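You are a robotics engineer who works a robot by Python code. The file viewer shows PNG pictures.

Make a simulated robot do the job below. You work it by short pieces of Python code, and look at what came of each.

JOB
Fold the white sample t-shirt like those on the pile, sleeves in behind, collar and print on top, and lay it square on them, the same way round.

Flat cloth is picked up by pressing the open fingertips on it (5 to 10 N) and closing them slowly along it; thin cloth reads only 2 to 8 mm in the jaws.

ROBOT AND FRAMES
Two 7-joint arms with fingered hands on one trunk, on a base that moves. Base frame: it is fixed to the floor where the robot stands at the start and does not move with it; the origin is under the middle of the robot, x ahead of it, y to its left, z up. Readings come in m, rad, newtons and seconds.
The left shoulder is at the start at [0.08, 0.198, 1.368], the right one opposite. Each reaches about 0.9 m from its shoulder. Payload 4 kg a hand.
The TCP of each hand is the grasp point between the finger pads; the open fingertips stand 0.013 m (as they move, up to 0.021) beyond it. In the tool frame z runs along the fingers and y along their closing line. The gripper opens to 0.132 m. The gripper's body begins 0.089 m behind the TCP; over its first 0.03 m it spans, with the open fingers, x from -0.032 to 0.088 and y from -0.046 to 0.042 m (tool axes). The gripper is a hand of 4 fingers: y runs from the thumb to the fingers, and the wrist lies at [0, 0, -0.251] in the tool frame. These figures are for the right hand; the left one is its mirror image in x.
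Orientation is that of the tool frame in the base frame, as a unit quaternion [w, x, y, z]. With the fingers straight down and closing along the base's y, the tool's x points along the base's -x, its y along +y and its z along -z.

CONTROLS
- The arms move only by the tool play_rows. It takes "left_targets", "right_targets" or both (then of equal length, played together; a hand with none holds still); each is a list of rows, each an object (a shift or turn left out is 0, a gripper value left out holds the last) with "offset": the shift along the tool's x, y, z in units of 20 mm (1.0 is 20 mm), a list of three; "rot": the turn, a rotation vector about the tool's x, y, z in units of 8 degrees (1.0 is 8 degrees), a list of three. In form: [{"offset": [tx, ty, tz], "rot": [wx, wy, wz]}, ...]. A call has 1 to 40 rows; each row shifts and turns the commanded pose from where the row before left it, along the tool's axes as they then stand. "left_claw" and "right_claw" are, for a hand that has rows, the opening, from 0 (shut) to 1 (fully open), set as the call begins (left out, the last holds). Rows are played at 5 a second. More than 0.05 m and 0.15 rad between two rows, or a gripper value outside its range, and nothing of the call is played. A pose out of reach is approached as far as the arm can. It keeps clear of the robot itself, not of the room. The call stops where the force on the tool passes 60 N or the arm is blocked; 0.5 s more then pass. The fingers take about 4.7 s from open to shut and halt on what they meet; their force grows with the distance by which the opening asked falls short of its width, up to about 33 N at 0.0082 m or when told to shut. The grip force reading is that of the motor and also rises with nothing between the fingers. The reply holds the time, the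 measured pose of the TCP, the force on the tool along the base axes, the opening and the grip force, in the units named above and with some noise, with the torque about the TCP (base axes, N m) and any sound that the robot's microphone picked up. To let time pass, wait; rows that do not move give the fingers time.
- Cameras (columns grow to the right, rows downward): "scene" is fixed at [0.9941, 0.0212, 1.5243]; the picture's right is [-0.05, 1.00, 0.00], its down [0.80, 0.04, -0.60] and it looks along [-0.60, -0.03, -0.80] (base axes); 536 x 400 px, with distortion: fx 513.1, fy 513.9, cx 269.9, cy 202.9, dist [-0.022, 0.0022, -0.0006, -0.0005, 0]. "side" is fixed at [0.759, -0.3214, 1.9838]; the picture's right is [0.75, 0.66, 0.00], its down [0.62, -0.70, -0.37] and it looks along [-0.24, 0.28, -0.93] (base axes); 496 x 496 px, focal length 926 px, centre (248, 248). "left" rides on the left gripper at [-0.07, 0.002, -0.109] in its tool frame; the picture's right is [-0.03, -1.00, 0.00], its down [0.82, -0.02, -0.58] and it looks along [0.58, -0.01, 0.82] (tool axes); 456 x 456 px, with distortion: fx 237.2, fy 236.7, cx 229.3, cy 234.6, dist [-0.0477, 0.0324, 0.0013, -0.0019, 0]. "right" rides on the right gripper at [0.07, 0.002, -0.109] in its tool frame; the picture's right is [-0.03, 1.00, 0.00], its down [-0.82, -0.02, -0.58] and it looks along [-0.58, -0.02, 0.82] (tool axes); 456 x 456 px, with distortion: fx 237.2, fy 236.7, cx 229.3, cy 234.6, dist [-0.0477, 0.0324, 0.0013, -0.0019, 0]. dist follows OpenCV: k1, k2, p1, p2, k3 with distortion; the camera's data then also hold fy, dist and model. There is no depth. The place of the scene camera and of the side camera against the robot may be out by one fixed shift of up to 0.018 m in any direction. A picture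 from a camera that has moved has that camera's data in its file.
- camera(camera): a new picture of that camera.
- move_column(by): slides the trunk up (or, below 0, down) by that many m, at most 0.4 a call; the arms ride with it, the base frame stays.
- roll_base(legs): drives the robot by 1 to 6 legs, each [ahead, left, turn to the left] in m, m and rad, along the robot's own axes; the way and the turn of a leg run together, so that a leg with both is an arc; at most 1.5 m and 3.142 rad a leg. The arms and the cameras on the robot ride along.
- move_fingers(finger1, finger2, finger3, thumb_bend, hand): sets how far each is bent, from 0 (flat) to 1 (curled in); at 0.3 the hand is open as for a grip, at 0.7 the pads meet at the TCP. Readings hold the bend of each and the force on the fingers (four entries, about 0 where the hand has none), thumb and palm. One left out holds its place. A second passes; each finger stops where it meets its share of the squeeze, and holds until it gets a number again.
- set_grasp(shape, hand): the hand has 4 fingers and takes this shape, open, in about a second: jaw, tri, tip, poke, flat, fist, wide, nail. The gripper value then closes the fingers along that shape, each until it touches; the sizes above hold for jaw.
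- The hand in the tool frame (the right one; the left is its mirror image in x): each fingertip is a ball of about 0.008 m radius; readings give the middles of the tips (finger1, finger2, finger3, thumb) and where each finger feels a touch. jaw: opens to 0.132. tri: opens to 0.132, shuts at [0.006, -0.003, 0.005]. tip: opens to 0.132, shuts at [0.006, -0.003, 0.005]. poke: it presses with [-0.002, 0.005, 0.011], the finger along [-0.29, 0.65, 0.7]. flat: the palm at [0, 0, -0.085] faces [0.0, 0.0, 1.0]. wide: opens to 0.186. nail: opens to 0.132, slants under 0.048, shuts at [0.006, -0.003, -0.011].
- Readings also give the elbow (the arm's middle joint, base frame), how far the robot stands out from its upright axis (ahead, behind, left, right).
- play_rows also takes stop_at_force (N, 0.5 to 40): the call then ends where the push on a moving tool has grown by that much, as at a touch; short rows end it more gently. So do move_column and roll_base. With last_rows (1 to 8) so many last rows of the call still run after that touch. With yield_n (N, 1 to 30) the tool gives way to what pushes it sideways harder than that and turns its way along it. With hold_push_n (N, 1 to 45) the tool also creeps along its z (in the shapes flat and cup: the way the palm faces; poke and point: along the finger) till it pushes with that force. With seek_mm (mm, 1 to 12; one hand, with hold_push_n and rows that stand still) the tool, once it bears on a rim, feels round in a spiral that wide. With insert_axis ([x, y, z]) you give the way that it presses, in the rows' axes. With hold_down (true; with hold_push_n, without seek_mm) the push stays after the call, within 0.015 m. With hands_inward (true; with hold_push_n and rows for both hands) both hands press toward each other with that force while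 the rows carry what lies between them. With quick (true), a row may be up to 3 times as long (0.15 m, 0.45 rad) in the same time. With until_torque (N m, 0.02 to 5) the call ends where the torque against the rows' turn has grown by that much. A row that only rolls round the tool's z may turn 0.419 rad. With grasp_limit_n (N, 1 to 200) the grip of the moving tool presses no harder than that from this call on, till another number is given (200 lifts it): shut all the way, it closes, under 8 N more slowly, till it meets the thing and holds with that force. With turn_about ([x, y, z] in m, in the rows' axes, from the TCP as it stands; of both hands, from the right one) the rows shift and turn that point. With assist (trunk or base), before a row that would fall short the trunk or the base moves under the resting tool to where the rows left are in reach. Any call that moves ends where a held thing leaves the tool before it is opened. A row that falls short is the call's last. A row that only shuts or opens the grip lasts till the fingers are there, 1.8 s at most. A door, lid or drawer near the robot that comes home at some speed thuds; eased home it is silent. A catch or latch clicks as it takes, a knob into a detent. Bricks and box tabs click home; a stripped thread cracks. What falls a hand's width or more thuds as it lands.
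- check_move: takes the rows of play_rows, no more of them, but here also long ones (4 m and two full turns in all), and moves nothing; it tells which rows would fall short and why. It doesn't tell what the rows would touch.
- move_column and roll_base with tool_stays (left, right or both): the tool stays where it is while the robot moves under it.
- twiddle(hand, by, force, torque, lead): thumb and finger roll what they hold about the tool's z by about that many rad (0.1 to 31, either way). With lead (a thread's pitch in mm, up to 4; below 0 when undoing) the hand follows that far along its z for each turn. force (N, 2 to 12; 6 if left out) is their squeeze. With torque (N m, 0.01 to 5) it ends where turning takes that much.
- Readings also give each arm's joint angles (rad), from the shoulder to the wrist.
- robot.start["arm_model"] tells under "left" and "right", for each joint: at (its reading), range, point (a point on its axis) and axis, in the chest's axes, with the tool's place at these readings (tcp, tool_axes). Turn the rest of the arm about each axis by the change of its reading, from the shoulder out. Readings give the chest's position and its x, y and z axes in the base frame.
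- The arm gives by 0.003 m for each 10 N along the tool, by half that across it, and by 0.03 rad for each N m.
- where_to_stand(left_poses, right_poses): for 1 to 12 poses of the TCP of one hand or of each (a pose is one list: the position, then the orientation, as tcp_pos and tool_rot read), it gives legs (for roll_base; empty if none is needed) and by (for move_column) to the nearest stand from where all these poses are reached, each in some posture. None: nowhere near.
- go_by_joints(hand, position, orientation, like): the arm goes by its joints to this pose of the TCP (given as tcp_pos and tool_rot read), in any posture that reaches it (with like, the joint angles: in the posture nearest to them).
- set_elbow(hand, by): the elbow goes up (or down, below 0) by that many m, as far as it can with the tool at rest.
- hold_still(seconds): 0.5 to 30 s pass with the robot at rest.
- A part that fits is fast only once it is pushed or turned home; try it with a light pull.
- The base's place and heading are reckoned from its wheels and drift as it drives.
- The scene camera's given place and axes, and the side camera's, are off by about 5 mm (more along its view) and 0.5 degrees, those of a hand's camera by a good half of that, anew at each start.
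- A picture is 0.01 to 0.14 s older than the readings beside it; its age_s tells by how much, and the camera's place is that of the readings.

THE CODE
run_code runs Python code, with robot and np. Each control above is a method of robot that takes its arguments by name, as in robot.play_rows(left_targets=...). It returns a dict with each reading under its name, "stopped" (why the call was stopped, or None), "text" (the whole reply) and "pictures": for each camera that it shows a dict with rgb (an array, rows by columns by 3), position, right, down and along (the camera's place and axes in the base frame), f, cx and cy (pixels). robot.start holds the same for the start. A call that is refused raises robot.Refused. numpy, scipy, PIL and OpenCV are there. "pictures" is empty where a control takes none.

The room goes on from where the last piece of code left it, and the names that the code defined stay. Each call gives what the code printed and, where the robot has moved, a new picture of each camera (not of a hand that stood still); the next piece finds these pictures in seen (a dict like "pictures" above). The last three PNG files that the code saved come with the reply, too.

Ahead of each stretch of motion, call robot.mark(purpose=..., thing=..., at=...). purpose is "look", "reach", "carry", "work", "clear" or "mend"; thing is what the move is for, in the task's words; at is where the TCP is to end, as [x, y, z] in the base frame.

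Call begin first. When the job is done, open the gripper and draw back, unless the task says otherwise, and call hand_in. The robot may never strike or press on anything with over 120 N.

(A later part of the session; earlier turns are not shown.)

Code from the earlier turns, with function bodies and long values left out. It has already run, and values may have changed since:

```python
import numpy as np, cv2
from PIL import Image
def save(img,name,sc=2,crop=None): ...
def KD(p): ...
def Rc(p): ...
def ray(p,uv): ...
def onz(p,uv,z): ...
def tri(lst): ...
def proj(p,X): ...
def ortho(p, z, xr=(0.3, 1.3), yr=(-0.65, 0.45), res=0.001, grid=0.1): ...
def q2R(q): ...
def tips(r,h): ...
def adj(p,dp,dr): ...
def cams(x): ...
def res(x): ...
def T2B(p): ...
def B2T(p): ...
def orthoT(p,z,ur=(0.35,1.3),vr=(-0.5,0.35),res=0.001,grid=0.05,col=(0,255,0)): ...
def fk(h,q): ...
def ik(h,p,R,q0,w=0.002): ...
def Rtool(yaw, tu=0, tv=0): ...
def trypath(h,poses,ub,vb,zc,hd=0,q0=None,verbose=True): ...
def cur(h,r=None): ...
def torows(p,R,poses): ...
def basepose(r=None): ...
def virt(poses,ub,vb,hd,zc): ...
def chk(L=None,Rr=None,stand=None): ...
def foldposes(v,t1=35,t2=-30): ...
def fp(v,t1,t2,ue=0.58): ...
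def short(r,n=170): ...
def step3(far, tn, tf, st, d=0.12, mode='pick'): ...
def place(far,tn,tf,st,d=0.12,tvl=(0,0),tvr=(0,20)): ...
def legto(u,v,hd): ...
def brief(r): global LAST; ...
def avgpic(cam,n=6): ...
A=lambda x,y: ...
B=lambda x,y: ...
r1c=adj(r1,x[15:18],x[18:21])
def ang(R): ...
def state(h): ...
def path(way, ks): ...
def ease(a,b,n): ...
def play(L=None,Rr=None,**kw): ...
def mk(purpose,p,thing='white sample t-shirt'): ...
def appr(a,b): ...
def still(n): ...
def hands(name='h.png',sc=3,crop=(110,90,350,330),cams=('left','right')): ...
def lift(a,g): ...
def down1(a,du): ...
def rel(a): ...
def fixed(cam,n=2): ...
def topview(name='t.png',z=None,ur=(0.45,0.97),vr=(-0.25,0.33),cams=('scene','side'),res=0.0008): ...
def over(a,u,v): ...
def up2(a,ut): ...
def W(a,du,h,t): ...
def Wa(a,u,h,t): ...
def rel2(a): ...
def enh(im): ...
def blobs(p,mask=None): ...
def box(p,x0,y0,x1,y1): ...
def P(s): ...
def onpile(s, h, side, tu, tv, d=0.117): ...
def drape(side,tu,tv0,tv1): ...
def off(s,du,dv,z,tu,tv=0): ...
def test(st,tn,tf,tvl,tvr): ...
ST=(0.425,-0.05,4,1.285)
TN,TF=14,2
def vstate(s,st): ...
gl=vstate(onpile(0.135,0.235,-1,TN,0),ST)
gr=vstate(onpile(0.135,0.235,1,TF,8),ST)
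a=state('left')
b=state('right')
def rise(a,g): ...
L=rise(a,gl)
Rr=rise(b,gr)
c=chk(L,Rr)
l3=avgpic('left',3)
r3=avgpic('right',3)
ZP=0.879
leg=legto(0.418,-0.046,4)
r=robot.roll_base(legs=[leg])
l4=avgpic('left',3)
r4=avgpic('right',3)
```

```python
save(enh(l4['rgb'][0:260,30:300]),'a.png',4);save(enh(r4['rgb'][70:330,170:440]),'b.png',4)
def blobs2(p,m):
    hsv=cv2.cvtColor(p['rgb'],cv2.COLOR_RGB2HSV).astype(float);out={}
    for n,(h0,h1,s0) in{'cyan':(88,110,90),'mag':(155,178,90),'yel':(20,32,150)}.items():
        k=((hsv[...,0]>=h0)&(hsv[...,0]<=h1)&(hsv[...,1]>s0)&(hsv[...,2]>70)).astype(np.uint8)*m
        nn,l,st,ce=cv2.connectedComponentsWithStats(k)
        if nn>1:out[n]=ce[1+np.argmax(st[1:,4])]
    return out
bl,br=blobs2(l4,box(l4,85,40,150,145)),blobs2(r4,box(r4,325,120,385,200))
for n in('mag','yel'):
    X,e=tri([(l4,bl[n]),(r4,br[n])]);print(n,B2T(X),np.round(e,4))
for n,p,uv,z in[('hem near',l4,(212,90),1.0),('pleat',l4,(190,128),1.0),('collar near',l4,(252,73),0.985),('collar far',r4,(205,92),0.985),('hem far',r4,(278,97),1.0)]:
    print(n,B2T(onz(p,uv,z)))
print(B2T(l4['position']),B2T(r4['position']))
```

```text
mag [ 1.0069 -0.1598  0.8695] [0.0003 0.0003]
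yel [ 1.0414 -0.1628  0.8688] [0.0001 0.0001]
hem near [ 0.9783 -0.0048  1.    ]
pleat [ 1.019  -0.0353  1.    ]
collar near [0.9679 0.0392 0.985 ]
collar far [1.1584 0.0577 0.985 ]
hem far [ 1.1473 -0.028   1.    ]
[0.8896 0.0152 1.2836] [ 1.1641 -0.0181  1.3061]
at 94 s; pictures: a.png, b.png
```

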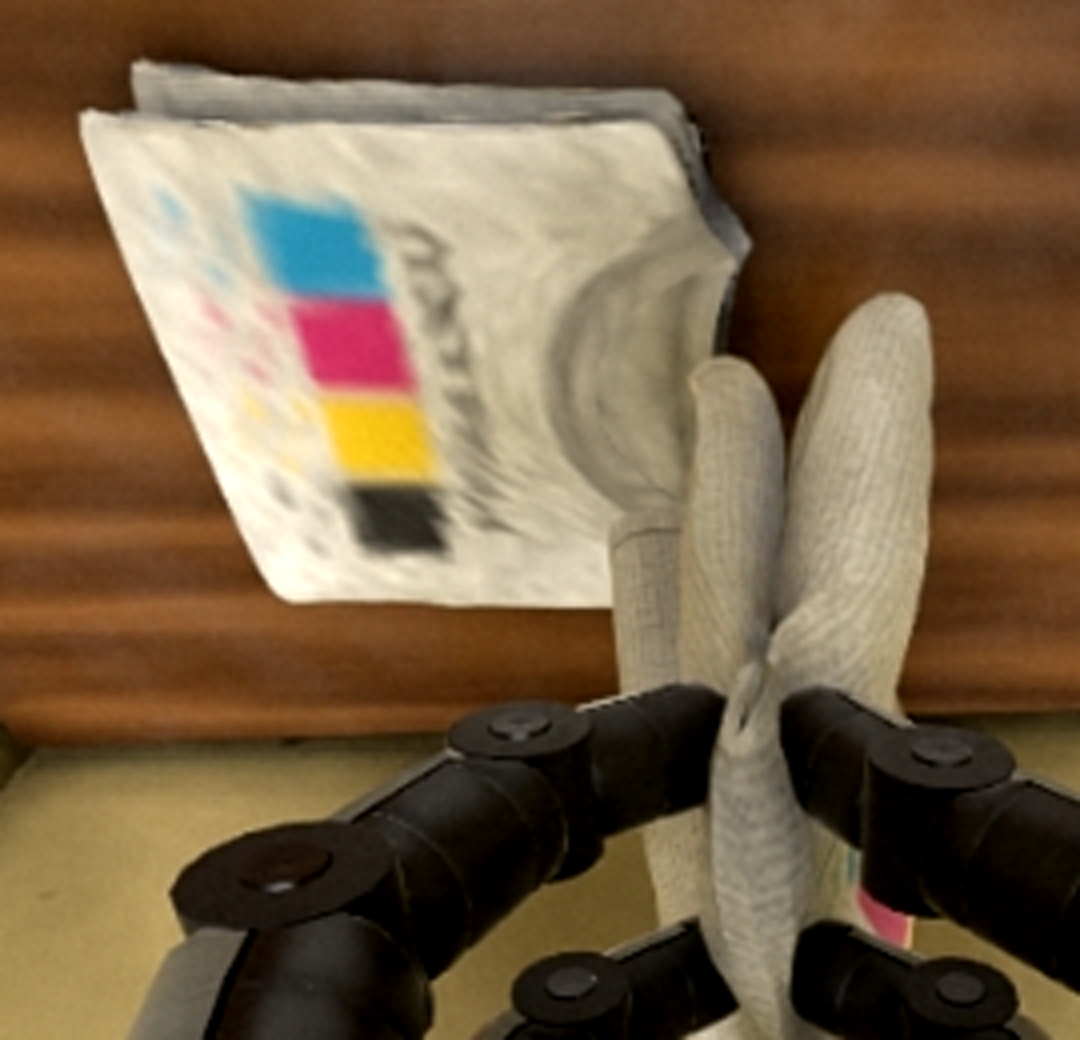

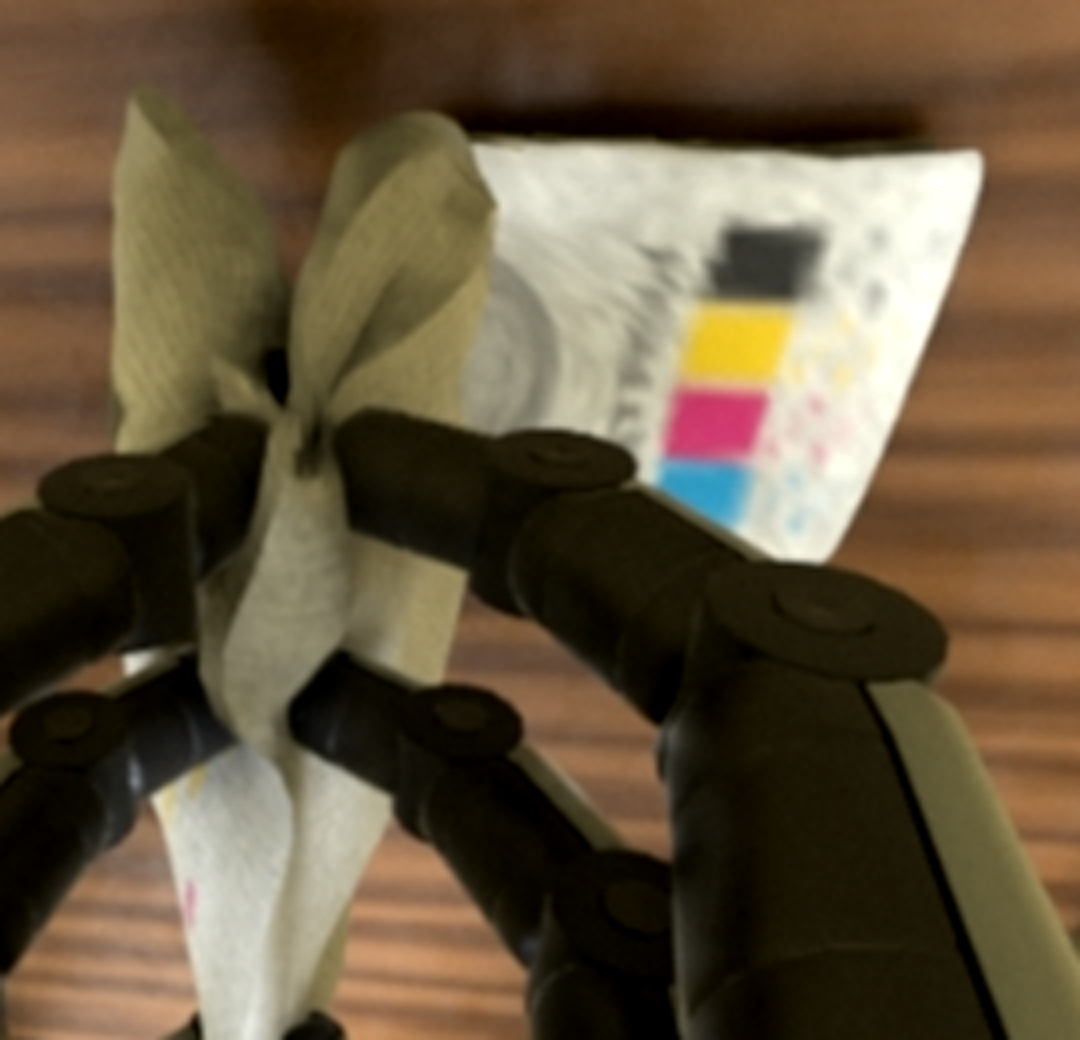

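```python
PY=np.radians(-3.6);PC=np.array([1.031,-0.122]);ZP=0.873
eL=np.array([-np.sin(PY),np.cos(PY)]);eW=np.array([np.cos(PY),np.sin(PY)])
DR=((0.125,0.215,0),(0.10,0.193,0.1),(0.06,0.165,0.25),(0.0,0.110,0.55),(-0.05,0.060,0.85),(-0.080,0.034,1),(-0.088,0.029,1))
def drape(side,tu0,tu1,tv0,tv1):
    out=[]
    for s,h,k in DR:
        w=onpile(s,h,side,tu0+(tu1-tu0)*k,tv0+(tv1-tv0)*k);w[0]+=0.002;out.append(w)
    return out
u0,v0,h0,zc=basepose()
for zc in(1.29,1.27):
  for tn,tf,tvl,tvr in(((9,9),(-3,-3),(0,0),(13,25)),((10,10),(-2,-2),(0,3),(13,28)),((8,8),(-4,-4),(-2,0),(16,27)),((11,11),(-1,-1),(0,3),(12,27))):
    L=virt([P(s) for s in drape(-1,*tn,*tvl)],u0,v0,h0,zc);Rr=virt([P(s) for s in drape(1,*tf,*tvr)],u0,v0,h0,zc)
    print(zc,tn,tf,tvl,tvr,short(chk(L,Rr),105))
```

```text
1.29 (9, 9) (-3, -3) (0, 0) (13, 25) every row is in reach
1.29 (10, 10) (-2, -2) (0, 3) (13, 28) every row is in reach
1.29 (8, 8) (-4, -4) (-2, 0) (16, 27) every row is in reach
1.29 (11, 11) (-1, -1) (0, 3) (12, 27) every row is in reach
1.27 (9, 9) (-3, -3) (0, 0) (13, 25) every row is in reach
1.27 (10, 10) (-2, -2) (0, 3) (13, 28) every row is in reach
1.27 (8, 8) (-4, -4) (-2, 0) (16, 27) every row is in reach
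1.27 (11, 11) (-1, -1) (0, 3) (12, 27) every row is in reach
at 94 s; pictures: scene, side
```

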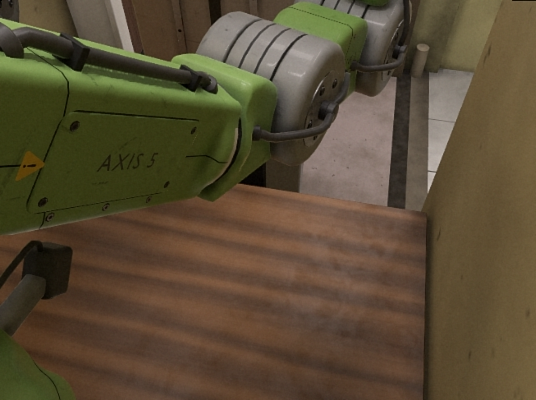

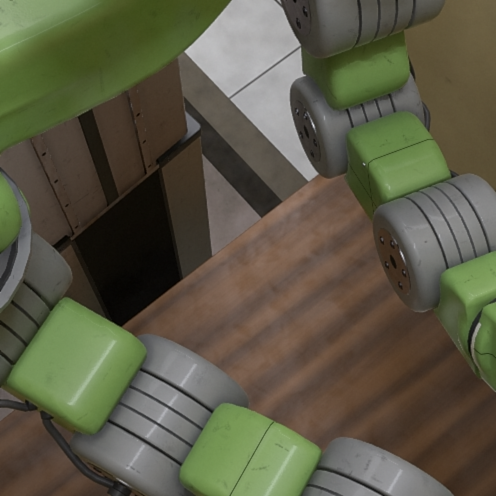

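```python
DL=drape(-1,8.5,9,-1,1);DRR=drape(1,-3.5,-3,14,26)
mk('carry',DL[0])
r=robot.move_column(by=-0.085);brief(r)
a=state('left');b=state('right')
L=ease(a,np.array(DL[0]),6);Rr=ease(b,np.array(DRR[0]),6)
c=chk(L,Rr);print(short(c))
if 'every row' in c['text'] and r['stopped'] is None:
    r=play(L,Rr);print(r['stands out'])
l5=avgpic('left',3);r5=avgpic('right',3)
Image.fromarray(np.hstack([cv2.resize(enh(l5['rgb'][0:260,0:300]),None,fx=2.6,fy=2.6,interpolation=cv2.INTER_CUBIC),cv2.resize(enh(r5['rgb'][40:300,170:456]),None,fx=2.6,fy=2.6,interpolation=cv2.INTER_CUBIC)])).save('a.png')
Image.fromarray(np.hstack([orthoT(p,0.89,ur=(0.88,1.2),vr=(-0.28,0.1),res=0.0006) for p in(r5,l5)])).save('b.png')
```

```text
t 95.9 stopped None base [ 0.4184 -0.0435  3.8455  1.2958]
left [0.9835 0.0123 1.1106] z-axis [ 0.246 -0.004 -0.969] x-axis [ 0.967 -0.064  0.246] F [-0.1, -0.1, 0.0] w 0.0011 grip 33.0 [0.0, 0.1, 0.1, 0.0, 0.1, 0.0]
right [1.1004 0.003  1.1111] z-axis [ 0.042  0.139 -0.989] x-axis [ 0.997 -0.064  0.034] F [-0.4, -0.2, 0.2] w 0.0 grip 32.8 [0.1, 0.0, 0.0, 0.0, 0.0, 0.1]
every row is in reach
t 98.4 stopped None base [ 0.4184 -0.0435  3.8455  1.2958]
left [0.9826 0.0065 1.0884] z-axis [ 0.146 -0.016 -0.989] x-axis [ 0.987 -0.059  0.147] F [0.3, -1.6, 2.0] w 0.0012 grip 33.1 [0.0, 0.0, 0.0, 0.1, 0.1, 0.0]
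right [ 1.0981 -0.0016  1.0888] z-axis [-0.057  0.238 -0.97 ] x-axis [ 0.996 -0.06  -0.073] F [0.3, -0.4, -2.0] w 0.0 grip 32.7 [0.1, 0.1, 0.0, 0.0, 0.0, 0.1]
[0.78, 0.28, 0.28, 0.28]
at 99 s; pictures: scene, right, left, side, a.png, b.png
```

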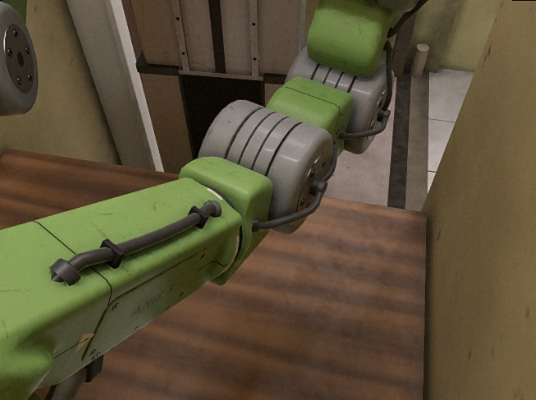

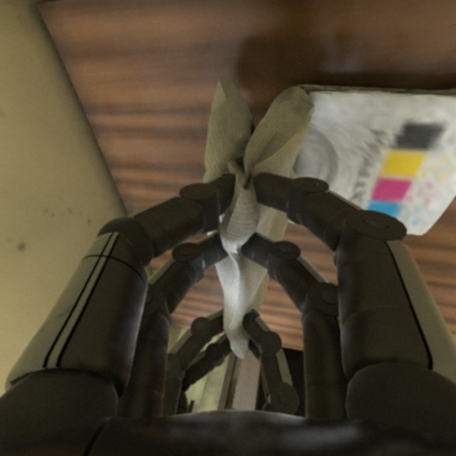

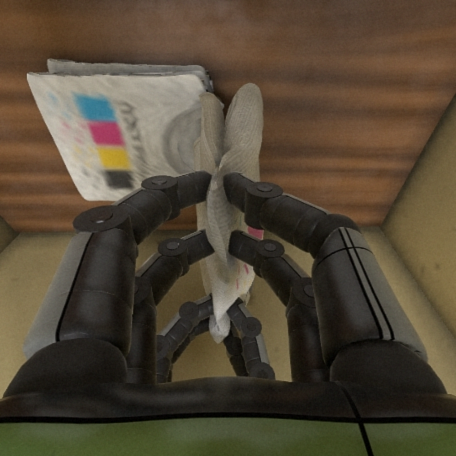

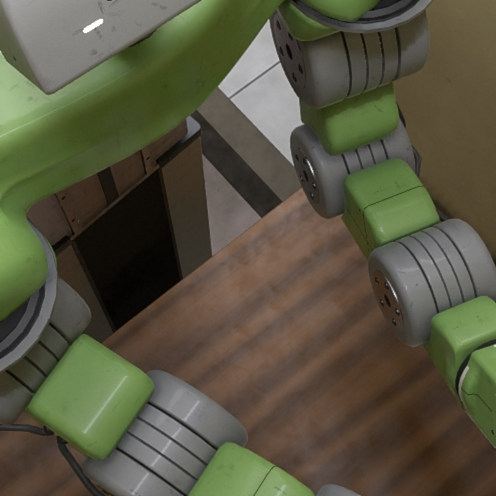

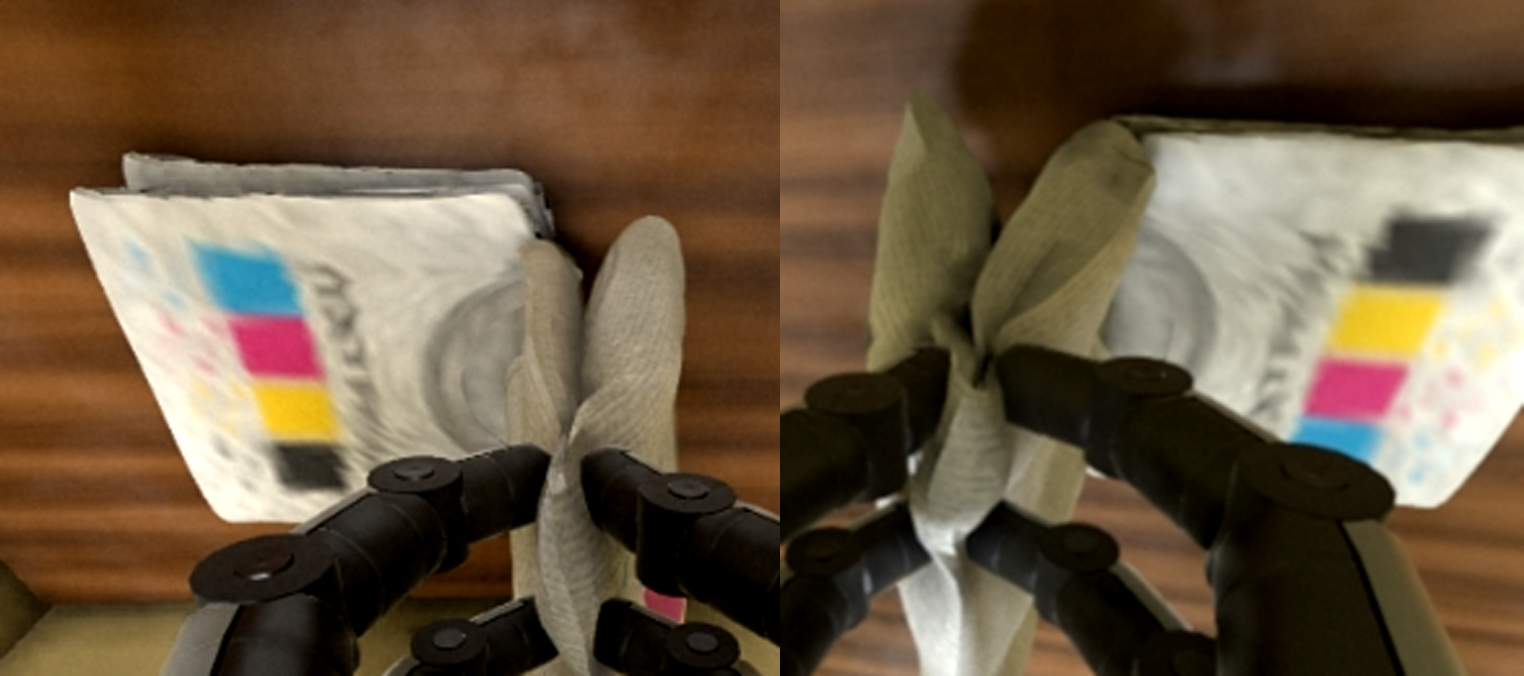

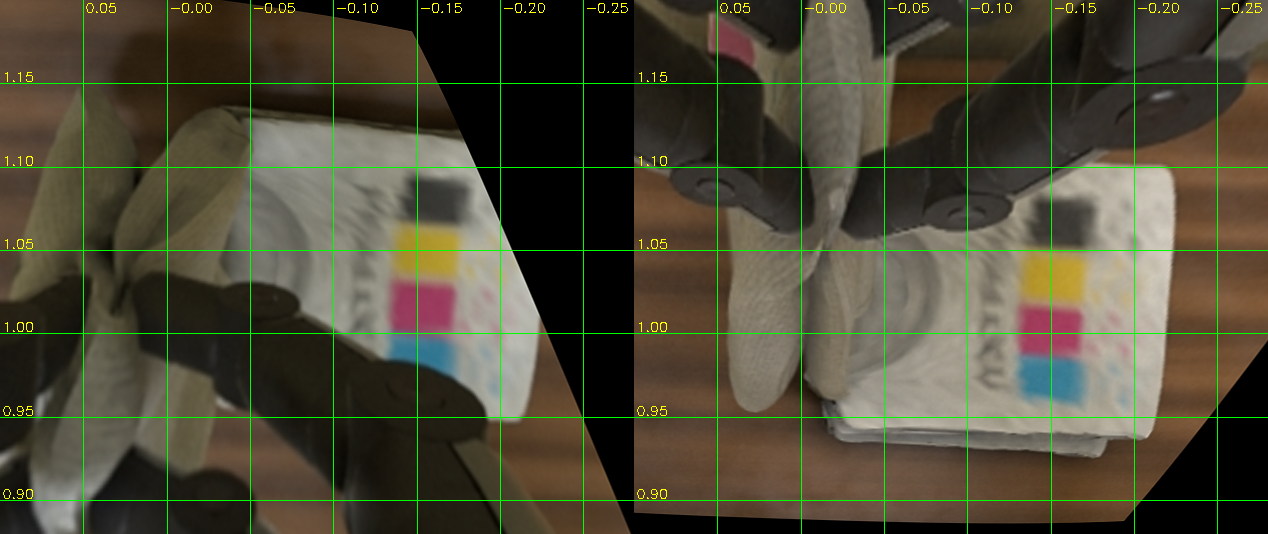

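```python
def wp(side,s,h,k,du):
    tu=(8.5+0.5*k) if side<0 else (-3.5+0.5*k);tv=(-1+2*k) if side<0 else (14+12*k)
    w=onpile(s,h,side,tu,tv,d=0.116);w[0]+=0.002+du;return w
seq=((0.123,0.200,0.03,-0.008),(0.10,0.186,0.1,-0.009),(0.06,0.160,0.25,-0.008),(0.0,0.108,0.55,-0.005))
a=state('left');b=state('right')
L=path([a]+[wp(-1,*q) for q in seq],[0,3,6,10,17]);Rr=path([b]+[wp(1,*q) for q in seq],[0,3,6,10,17])
c=chk(L,Rr);print(short(c))
def look2(z=0.885):
    l=avgpic('left',3);r_=avgpic('right',3)
    Image.fromarray(np.hstack([cv2.resize(enh(l['rgb'][0:380,60:400]),None,fx=2.2,fy=2.2,interpolation=cv2.INTER_CUBIC),cv2.resize(enh(r_['rgb'][20:400,60:400]),None,fx=2.2,fy=2.2,interpolation=cv2.INTER_CUBIC)])).save('a.png')
    Image.fromarray(np.hstack([orthoT(p,z,ur=(0.88,1.2),vr=(-0.3,0.08),res=0.0006) for p in(r_,l)])).save('b.png')
    return l,r_
if 'every row' in c['text']:
    mk('work',L[-1][0])
    r=play(L,Rr);l6,r6=look2()
```

```text
every row is in reach
t 104.3 stopped None base [ 0.4183 -0.0435  3.8455  1.2963]
left [ 0.9697 -0.1185  0.9809] z-axis [ 0.154  0.002 -0.988] x-axis [ 0.986 -0.068  0.153] F [-0.3, 0.3, -0.1] w 0.0014 grip 32.9 [0.1, 0.1, 0.0, 0.0, 0.1, 0.0]
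right [ 1.0854 -0.126   0.9798] z-axis [-0.052  0.353 -0.934] x-axis [ 0.995 -0.066 -0.081] F [0.9, -0.5, -2.3] w 0.0 grip 32.7 [0.0, 0.1, 0.0, 0.1, 0.0, 0.0]
at 105 s; pictures: scene, right, left, side, a.png, b.png
```

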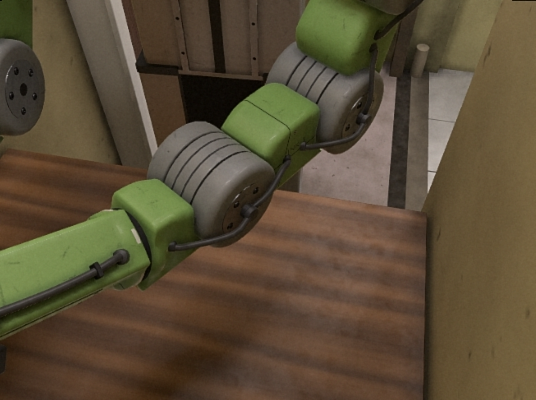

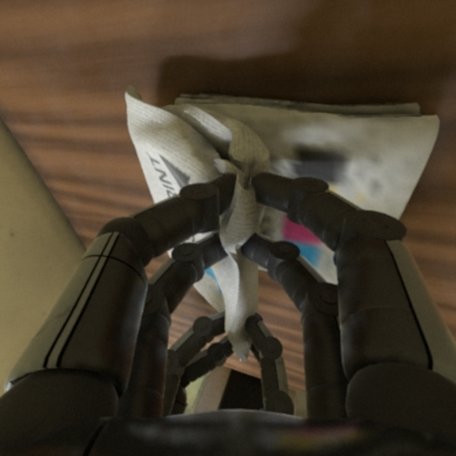

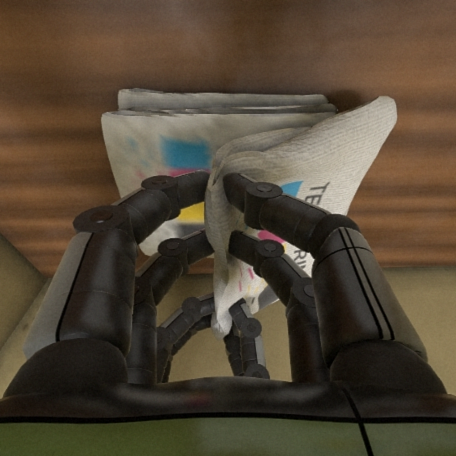

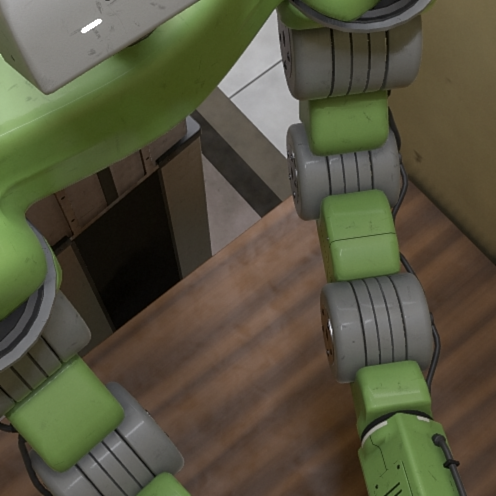

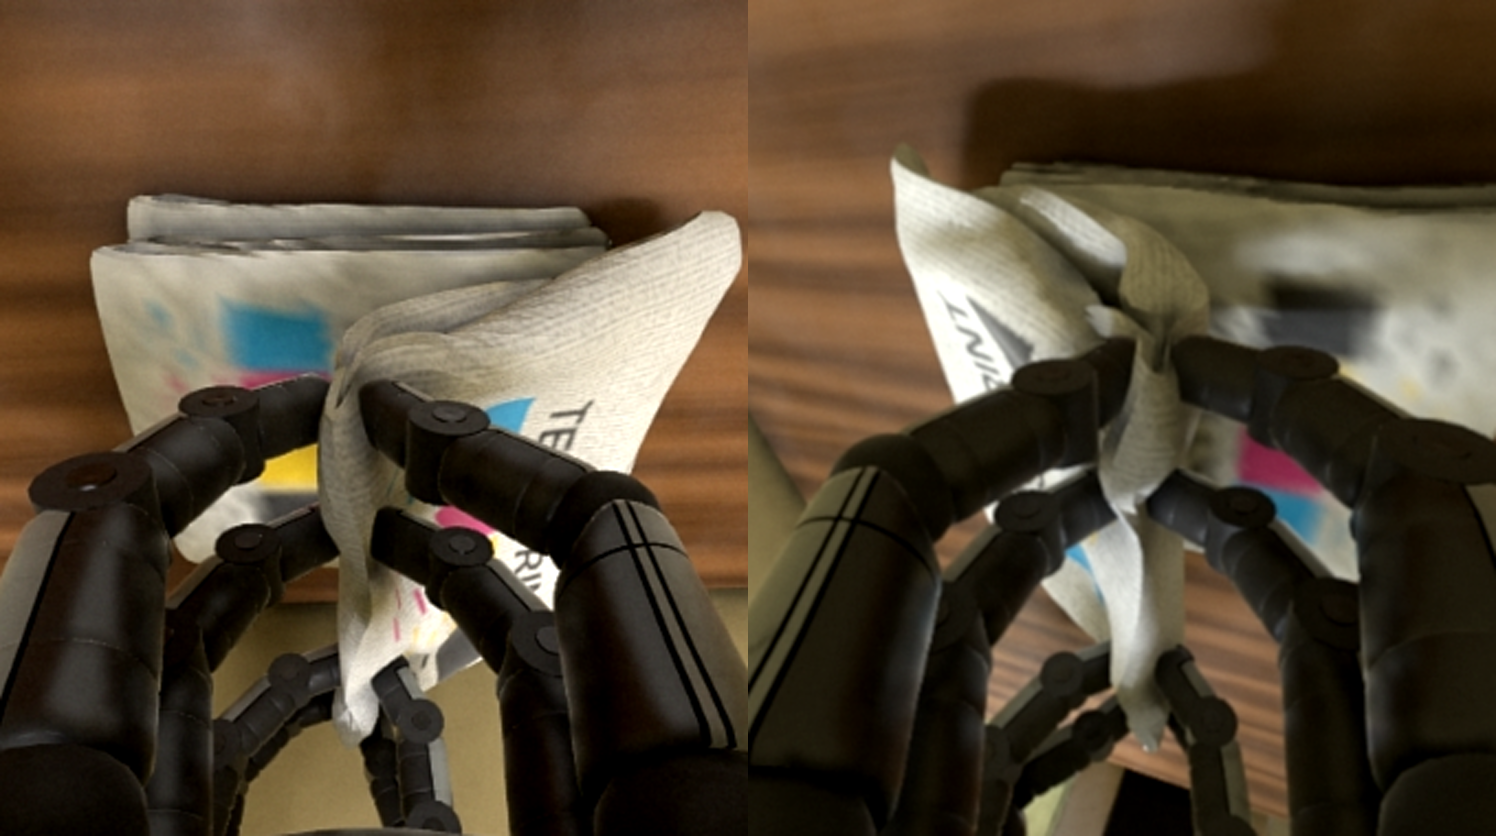

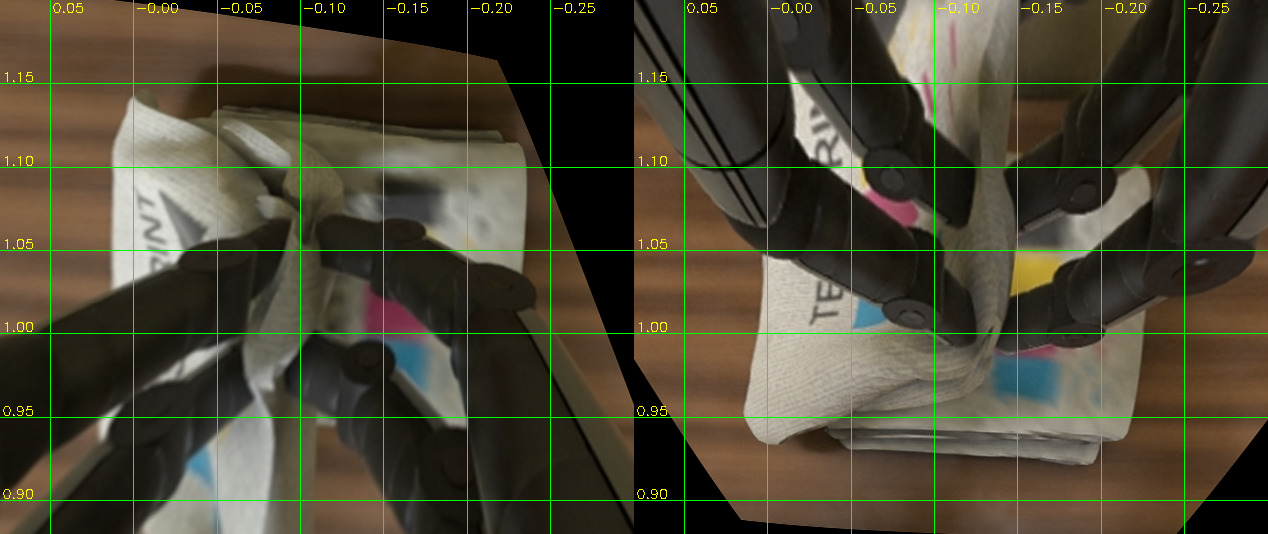

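```python
seq=((-0.025,0.087,0.7,-0.003),(-0.058,0.057,0.88,-0.001),(-0.082,0.036,1,0),(-0.088,0.031,1,0))
a=state('left');b=state('right')
L=path([a]+[wp(-1,*q) for q in seq],[0,4,8,12,14]);Rr=path([b]+[wp(1,*q) for q in seq],[0,4,8,12,14])
c=chk(L,Rr);print(short(c))
if 'every row' in c['text']:
    mk('work',L[-1][0])
    r=play(L,Rr);l7,r7=look2(0.89)
```

```text
every row is in reach
t 111.4 stopped None base [ 0.4184 -0.0434  3.8455  1.2965]
left [ 0.9698 -0.2044  0.9059] z-axis [ 0.159  0.015 -0.987] x-axis [ 0.986 -0.061  0.158] F [-0.3, 2.6, 5.4] w 0.0015 grip 32.0 [0.1, 0.0, 0.1, 0.1, 0.0, 0.1]
right [ 1.0853 -0.212   0.9059] z-axis [-0.046  0.439 -0.897] x-axis [ 0.996 -0.051 -0.076] F [0.5, 2.1, 3.5] w 0.0 grip 33.1 [0.1, 0.0, 0.1, 0.0, 0.1, 0.0]
at 112 s; pictures: scene, right, left, side, a.png, b.png
```

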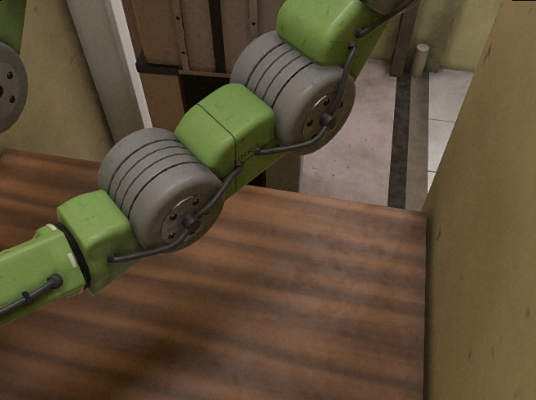

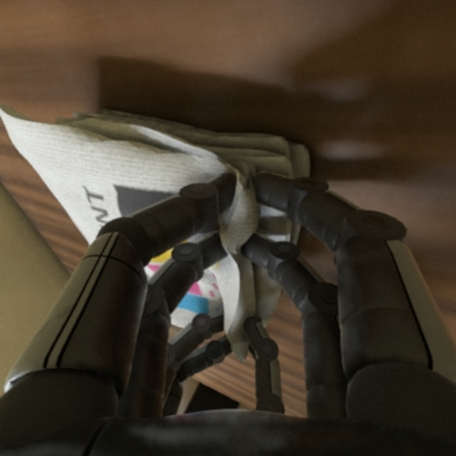

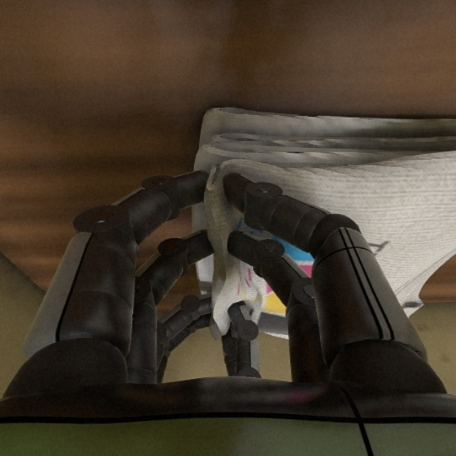

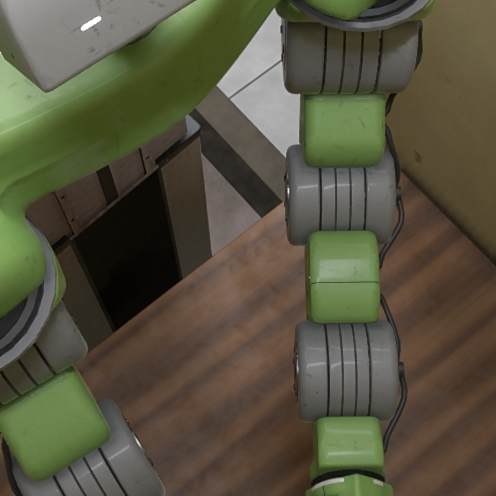

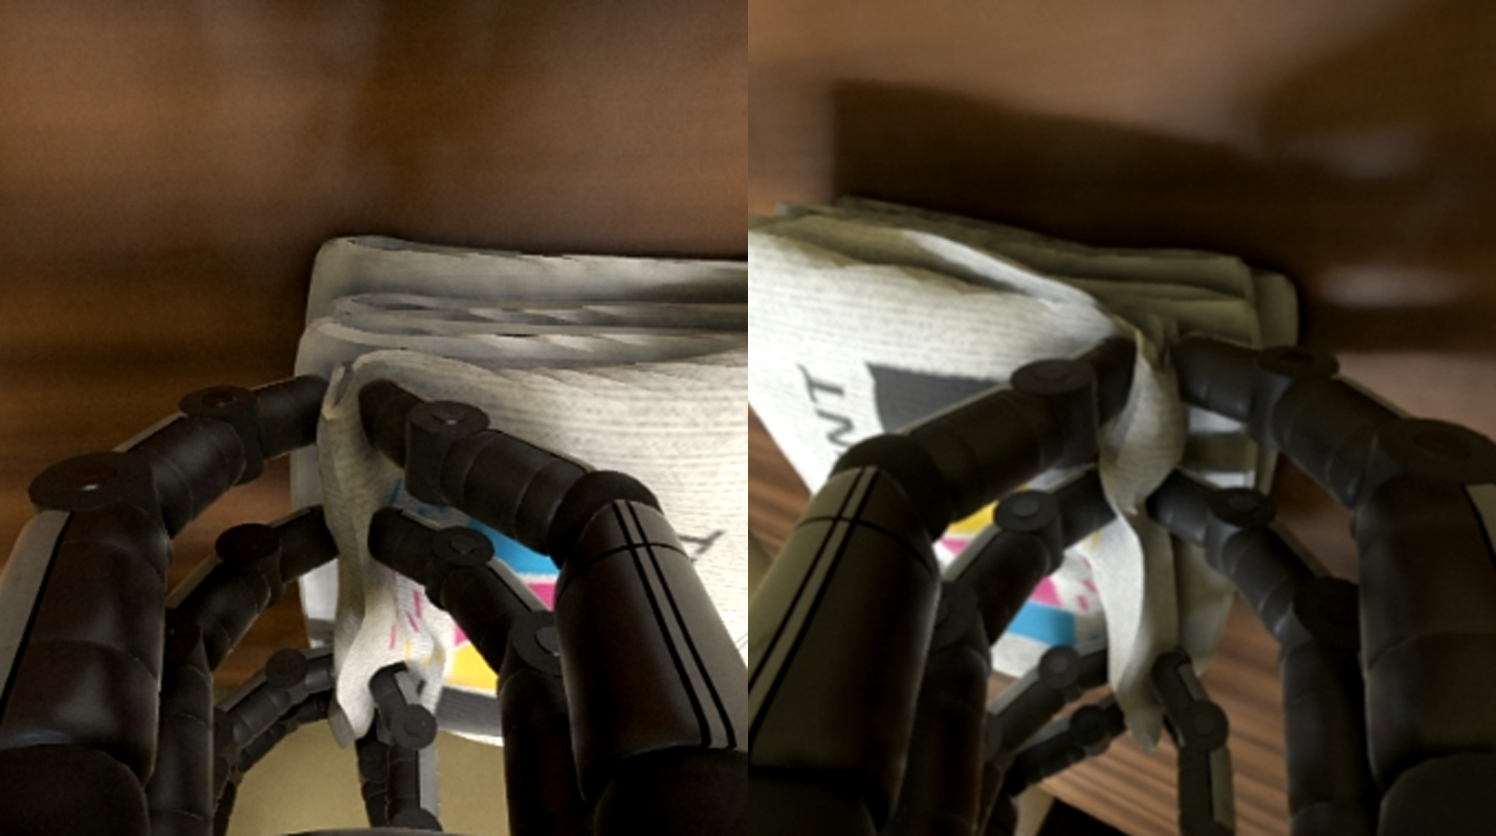

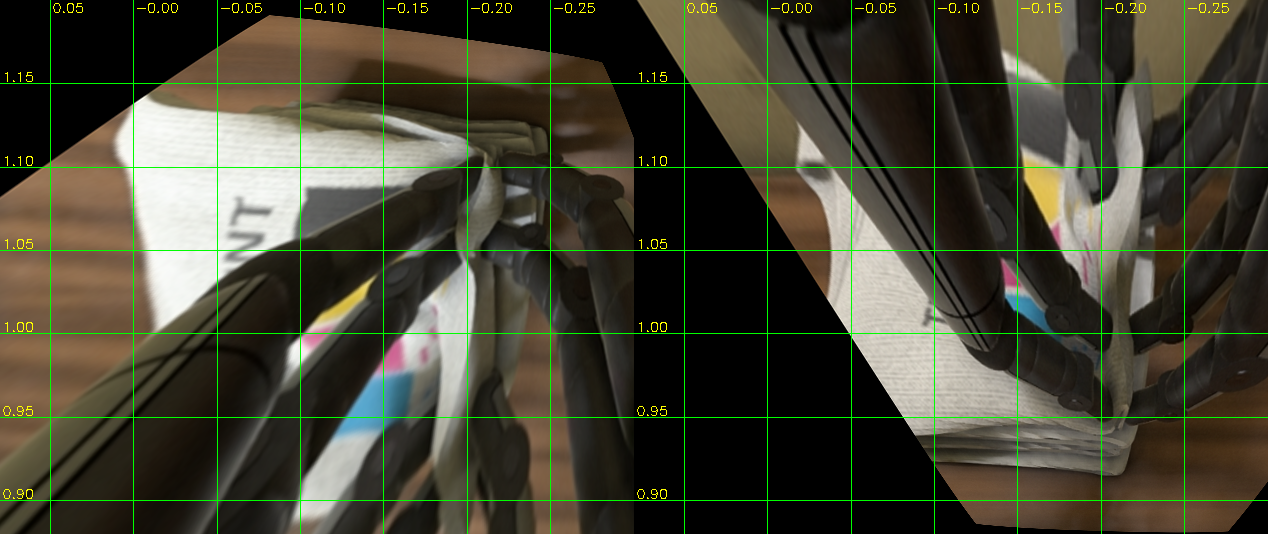

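```python
a=state('left');b=state('right')
def rel3(a,tvend,dvend,duend):
    def d(du,dv,dz,k):
        s=a.copy();s[:3]+=[du,dv,dz];s[5]+=(tvend-a[5])*k;return s
    return path([a,d(0,-0.002,0.008,0),d(0,-0.010,0.016,0),d(0,-0.018,0.040,0.1),d(duend,dvend,0.11,1)],[0,3,7,10,16])
L=rel3(a,0,-0.005,-0.015);Rr=rel3(b,22,-0.035,-0.003)
c=chk(L,Rr);print(short(c))
if 'every row' in c['text']:
    mk('clear',L[-1][0])
    r=play(L,Rr,left_claw=0.6,right_claw=0.6);l8,r8=look2(0.895)
```

```text
every row is in reach
t 119.6 stopped None base [ 0.4183 -0.0435  3.8455  1.2993]
left [ 0.955  -0.2118  1.0139] z-axis [ 0.157  0.005 -0.988] x-axis [ 0.986 -0.058  0.157] F [0.3, 0.0, 1.2] w 0.0801 grip 0.1 [0.0, 0.0, 0.0, 0.1, 0.0, 0.0]
right [ 1.0829 -0.2481  1.0135] z-axis [-0.046  0.379 -0.924] x-axis [ 0.996 -0.053 -0.071] F [-0.2, -0.9, -1.6] w 0.0806 grip 0.0 [0.0, 0.0, 0.0, 0.0, 0.0, 0.0]
at 120 s; pictures: scene, right, left, side, a.png, b.png
```

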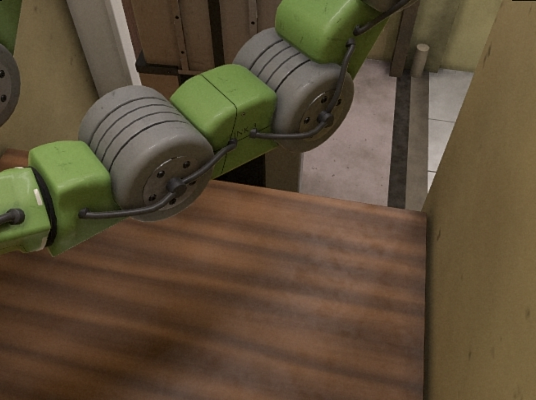

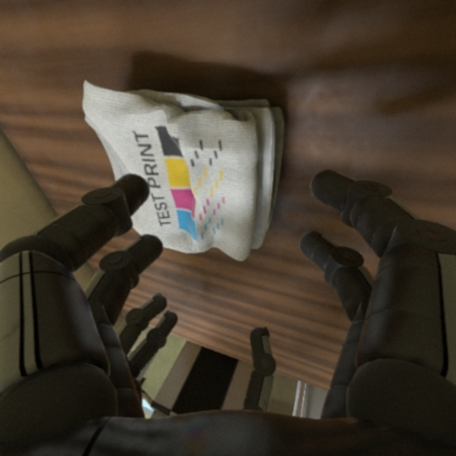

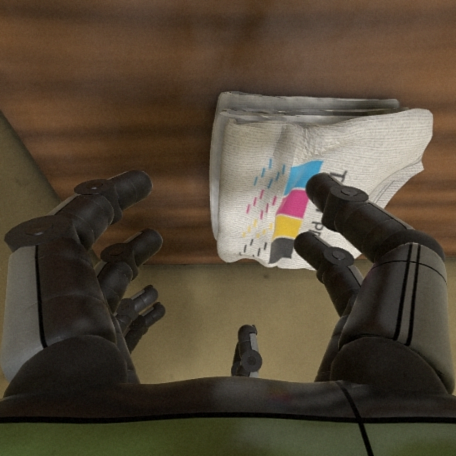

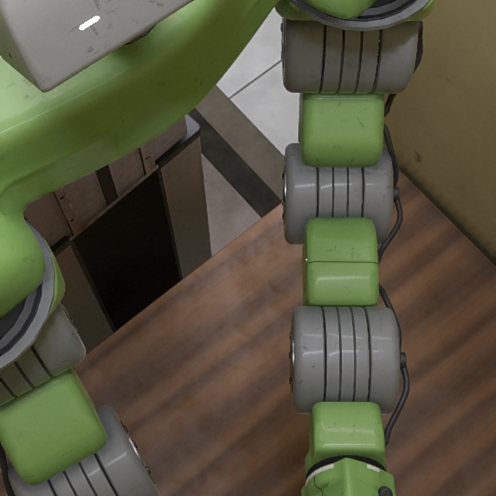

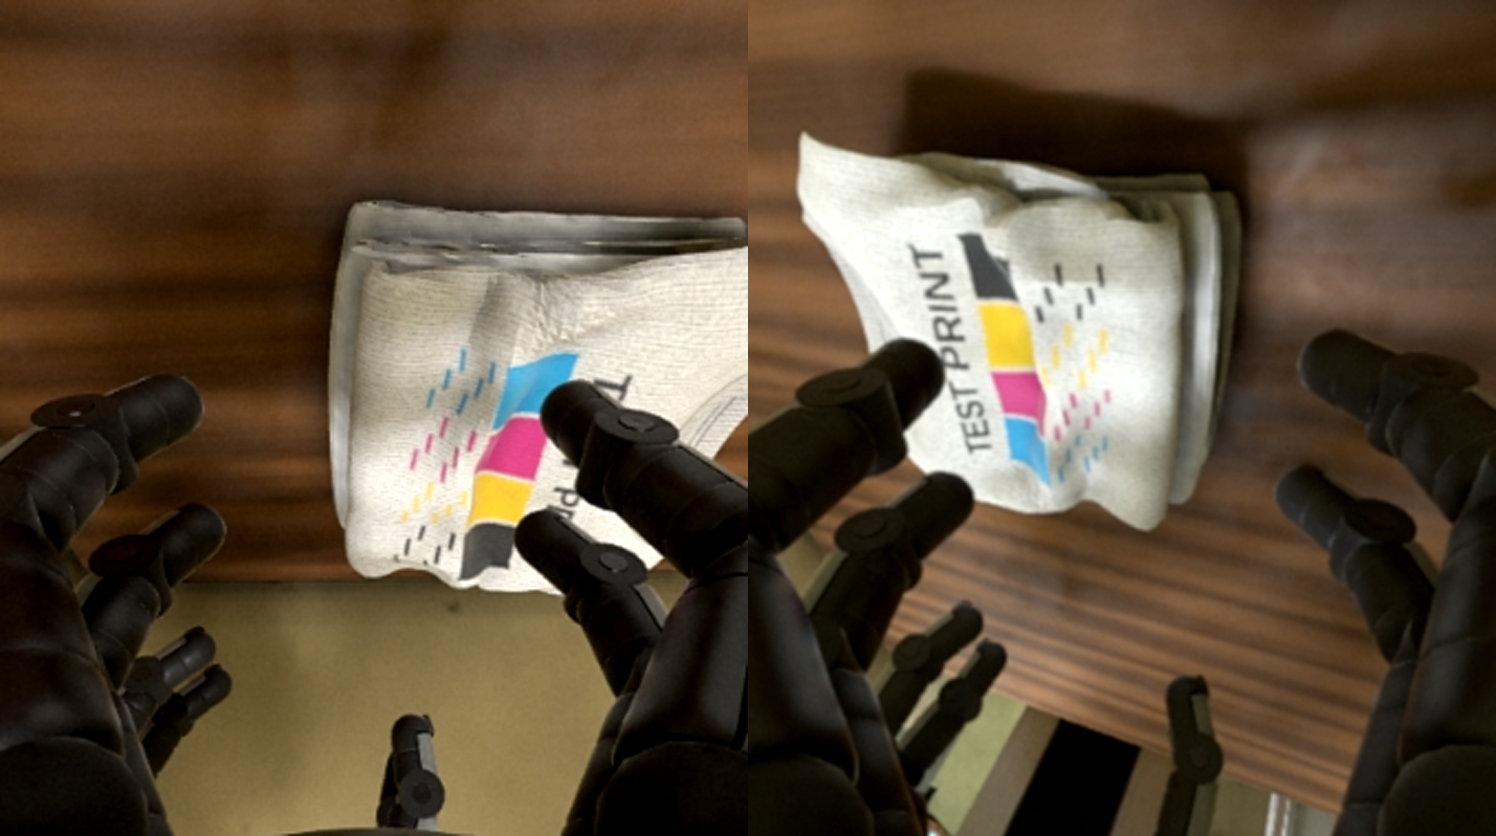

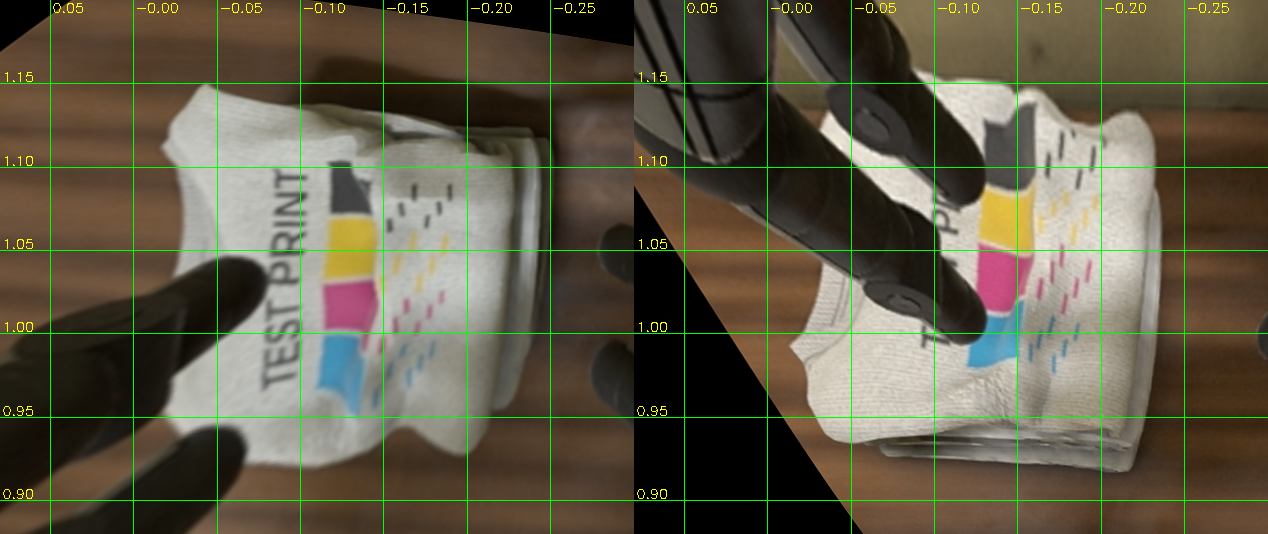

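```python
save(enh(l8['rgb'][80:290,195:456]),'a.png',5);save(enh(r8['rgb'][60:280,65:300]),'b.png',5)
print(B2T(l8['position']),B2T(r8['position']))
```

```text
[ 0.869  -0.2102  1.1101] [ 1.1568 -0.2944  1.109 ]
at 120 s; pictures: a.png, b.png
```

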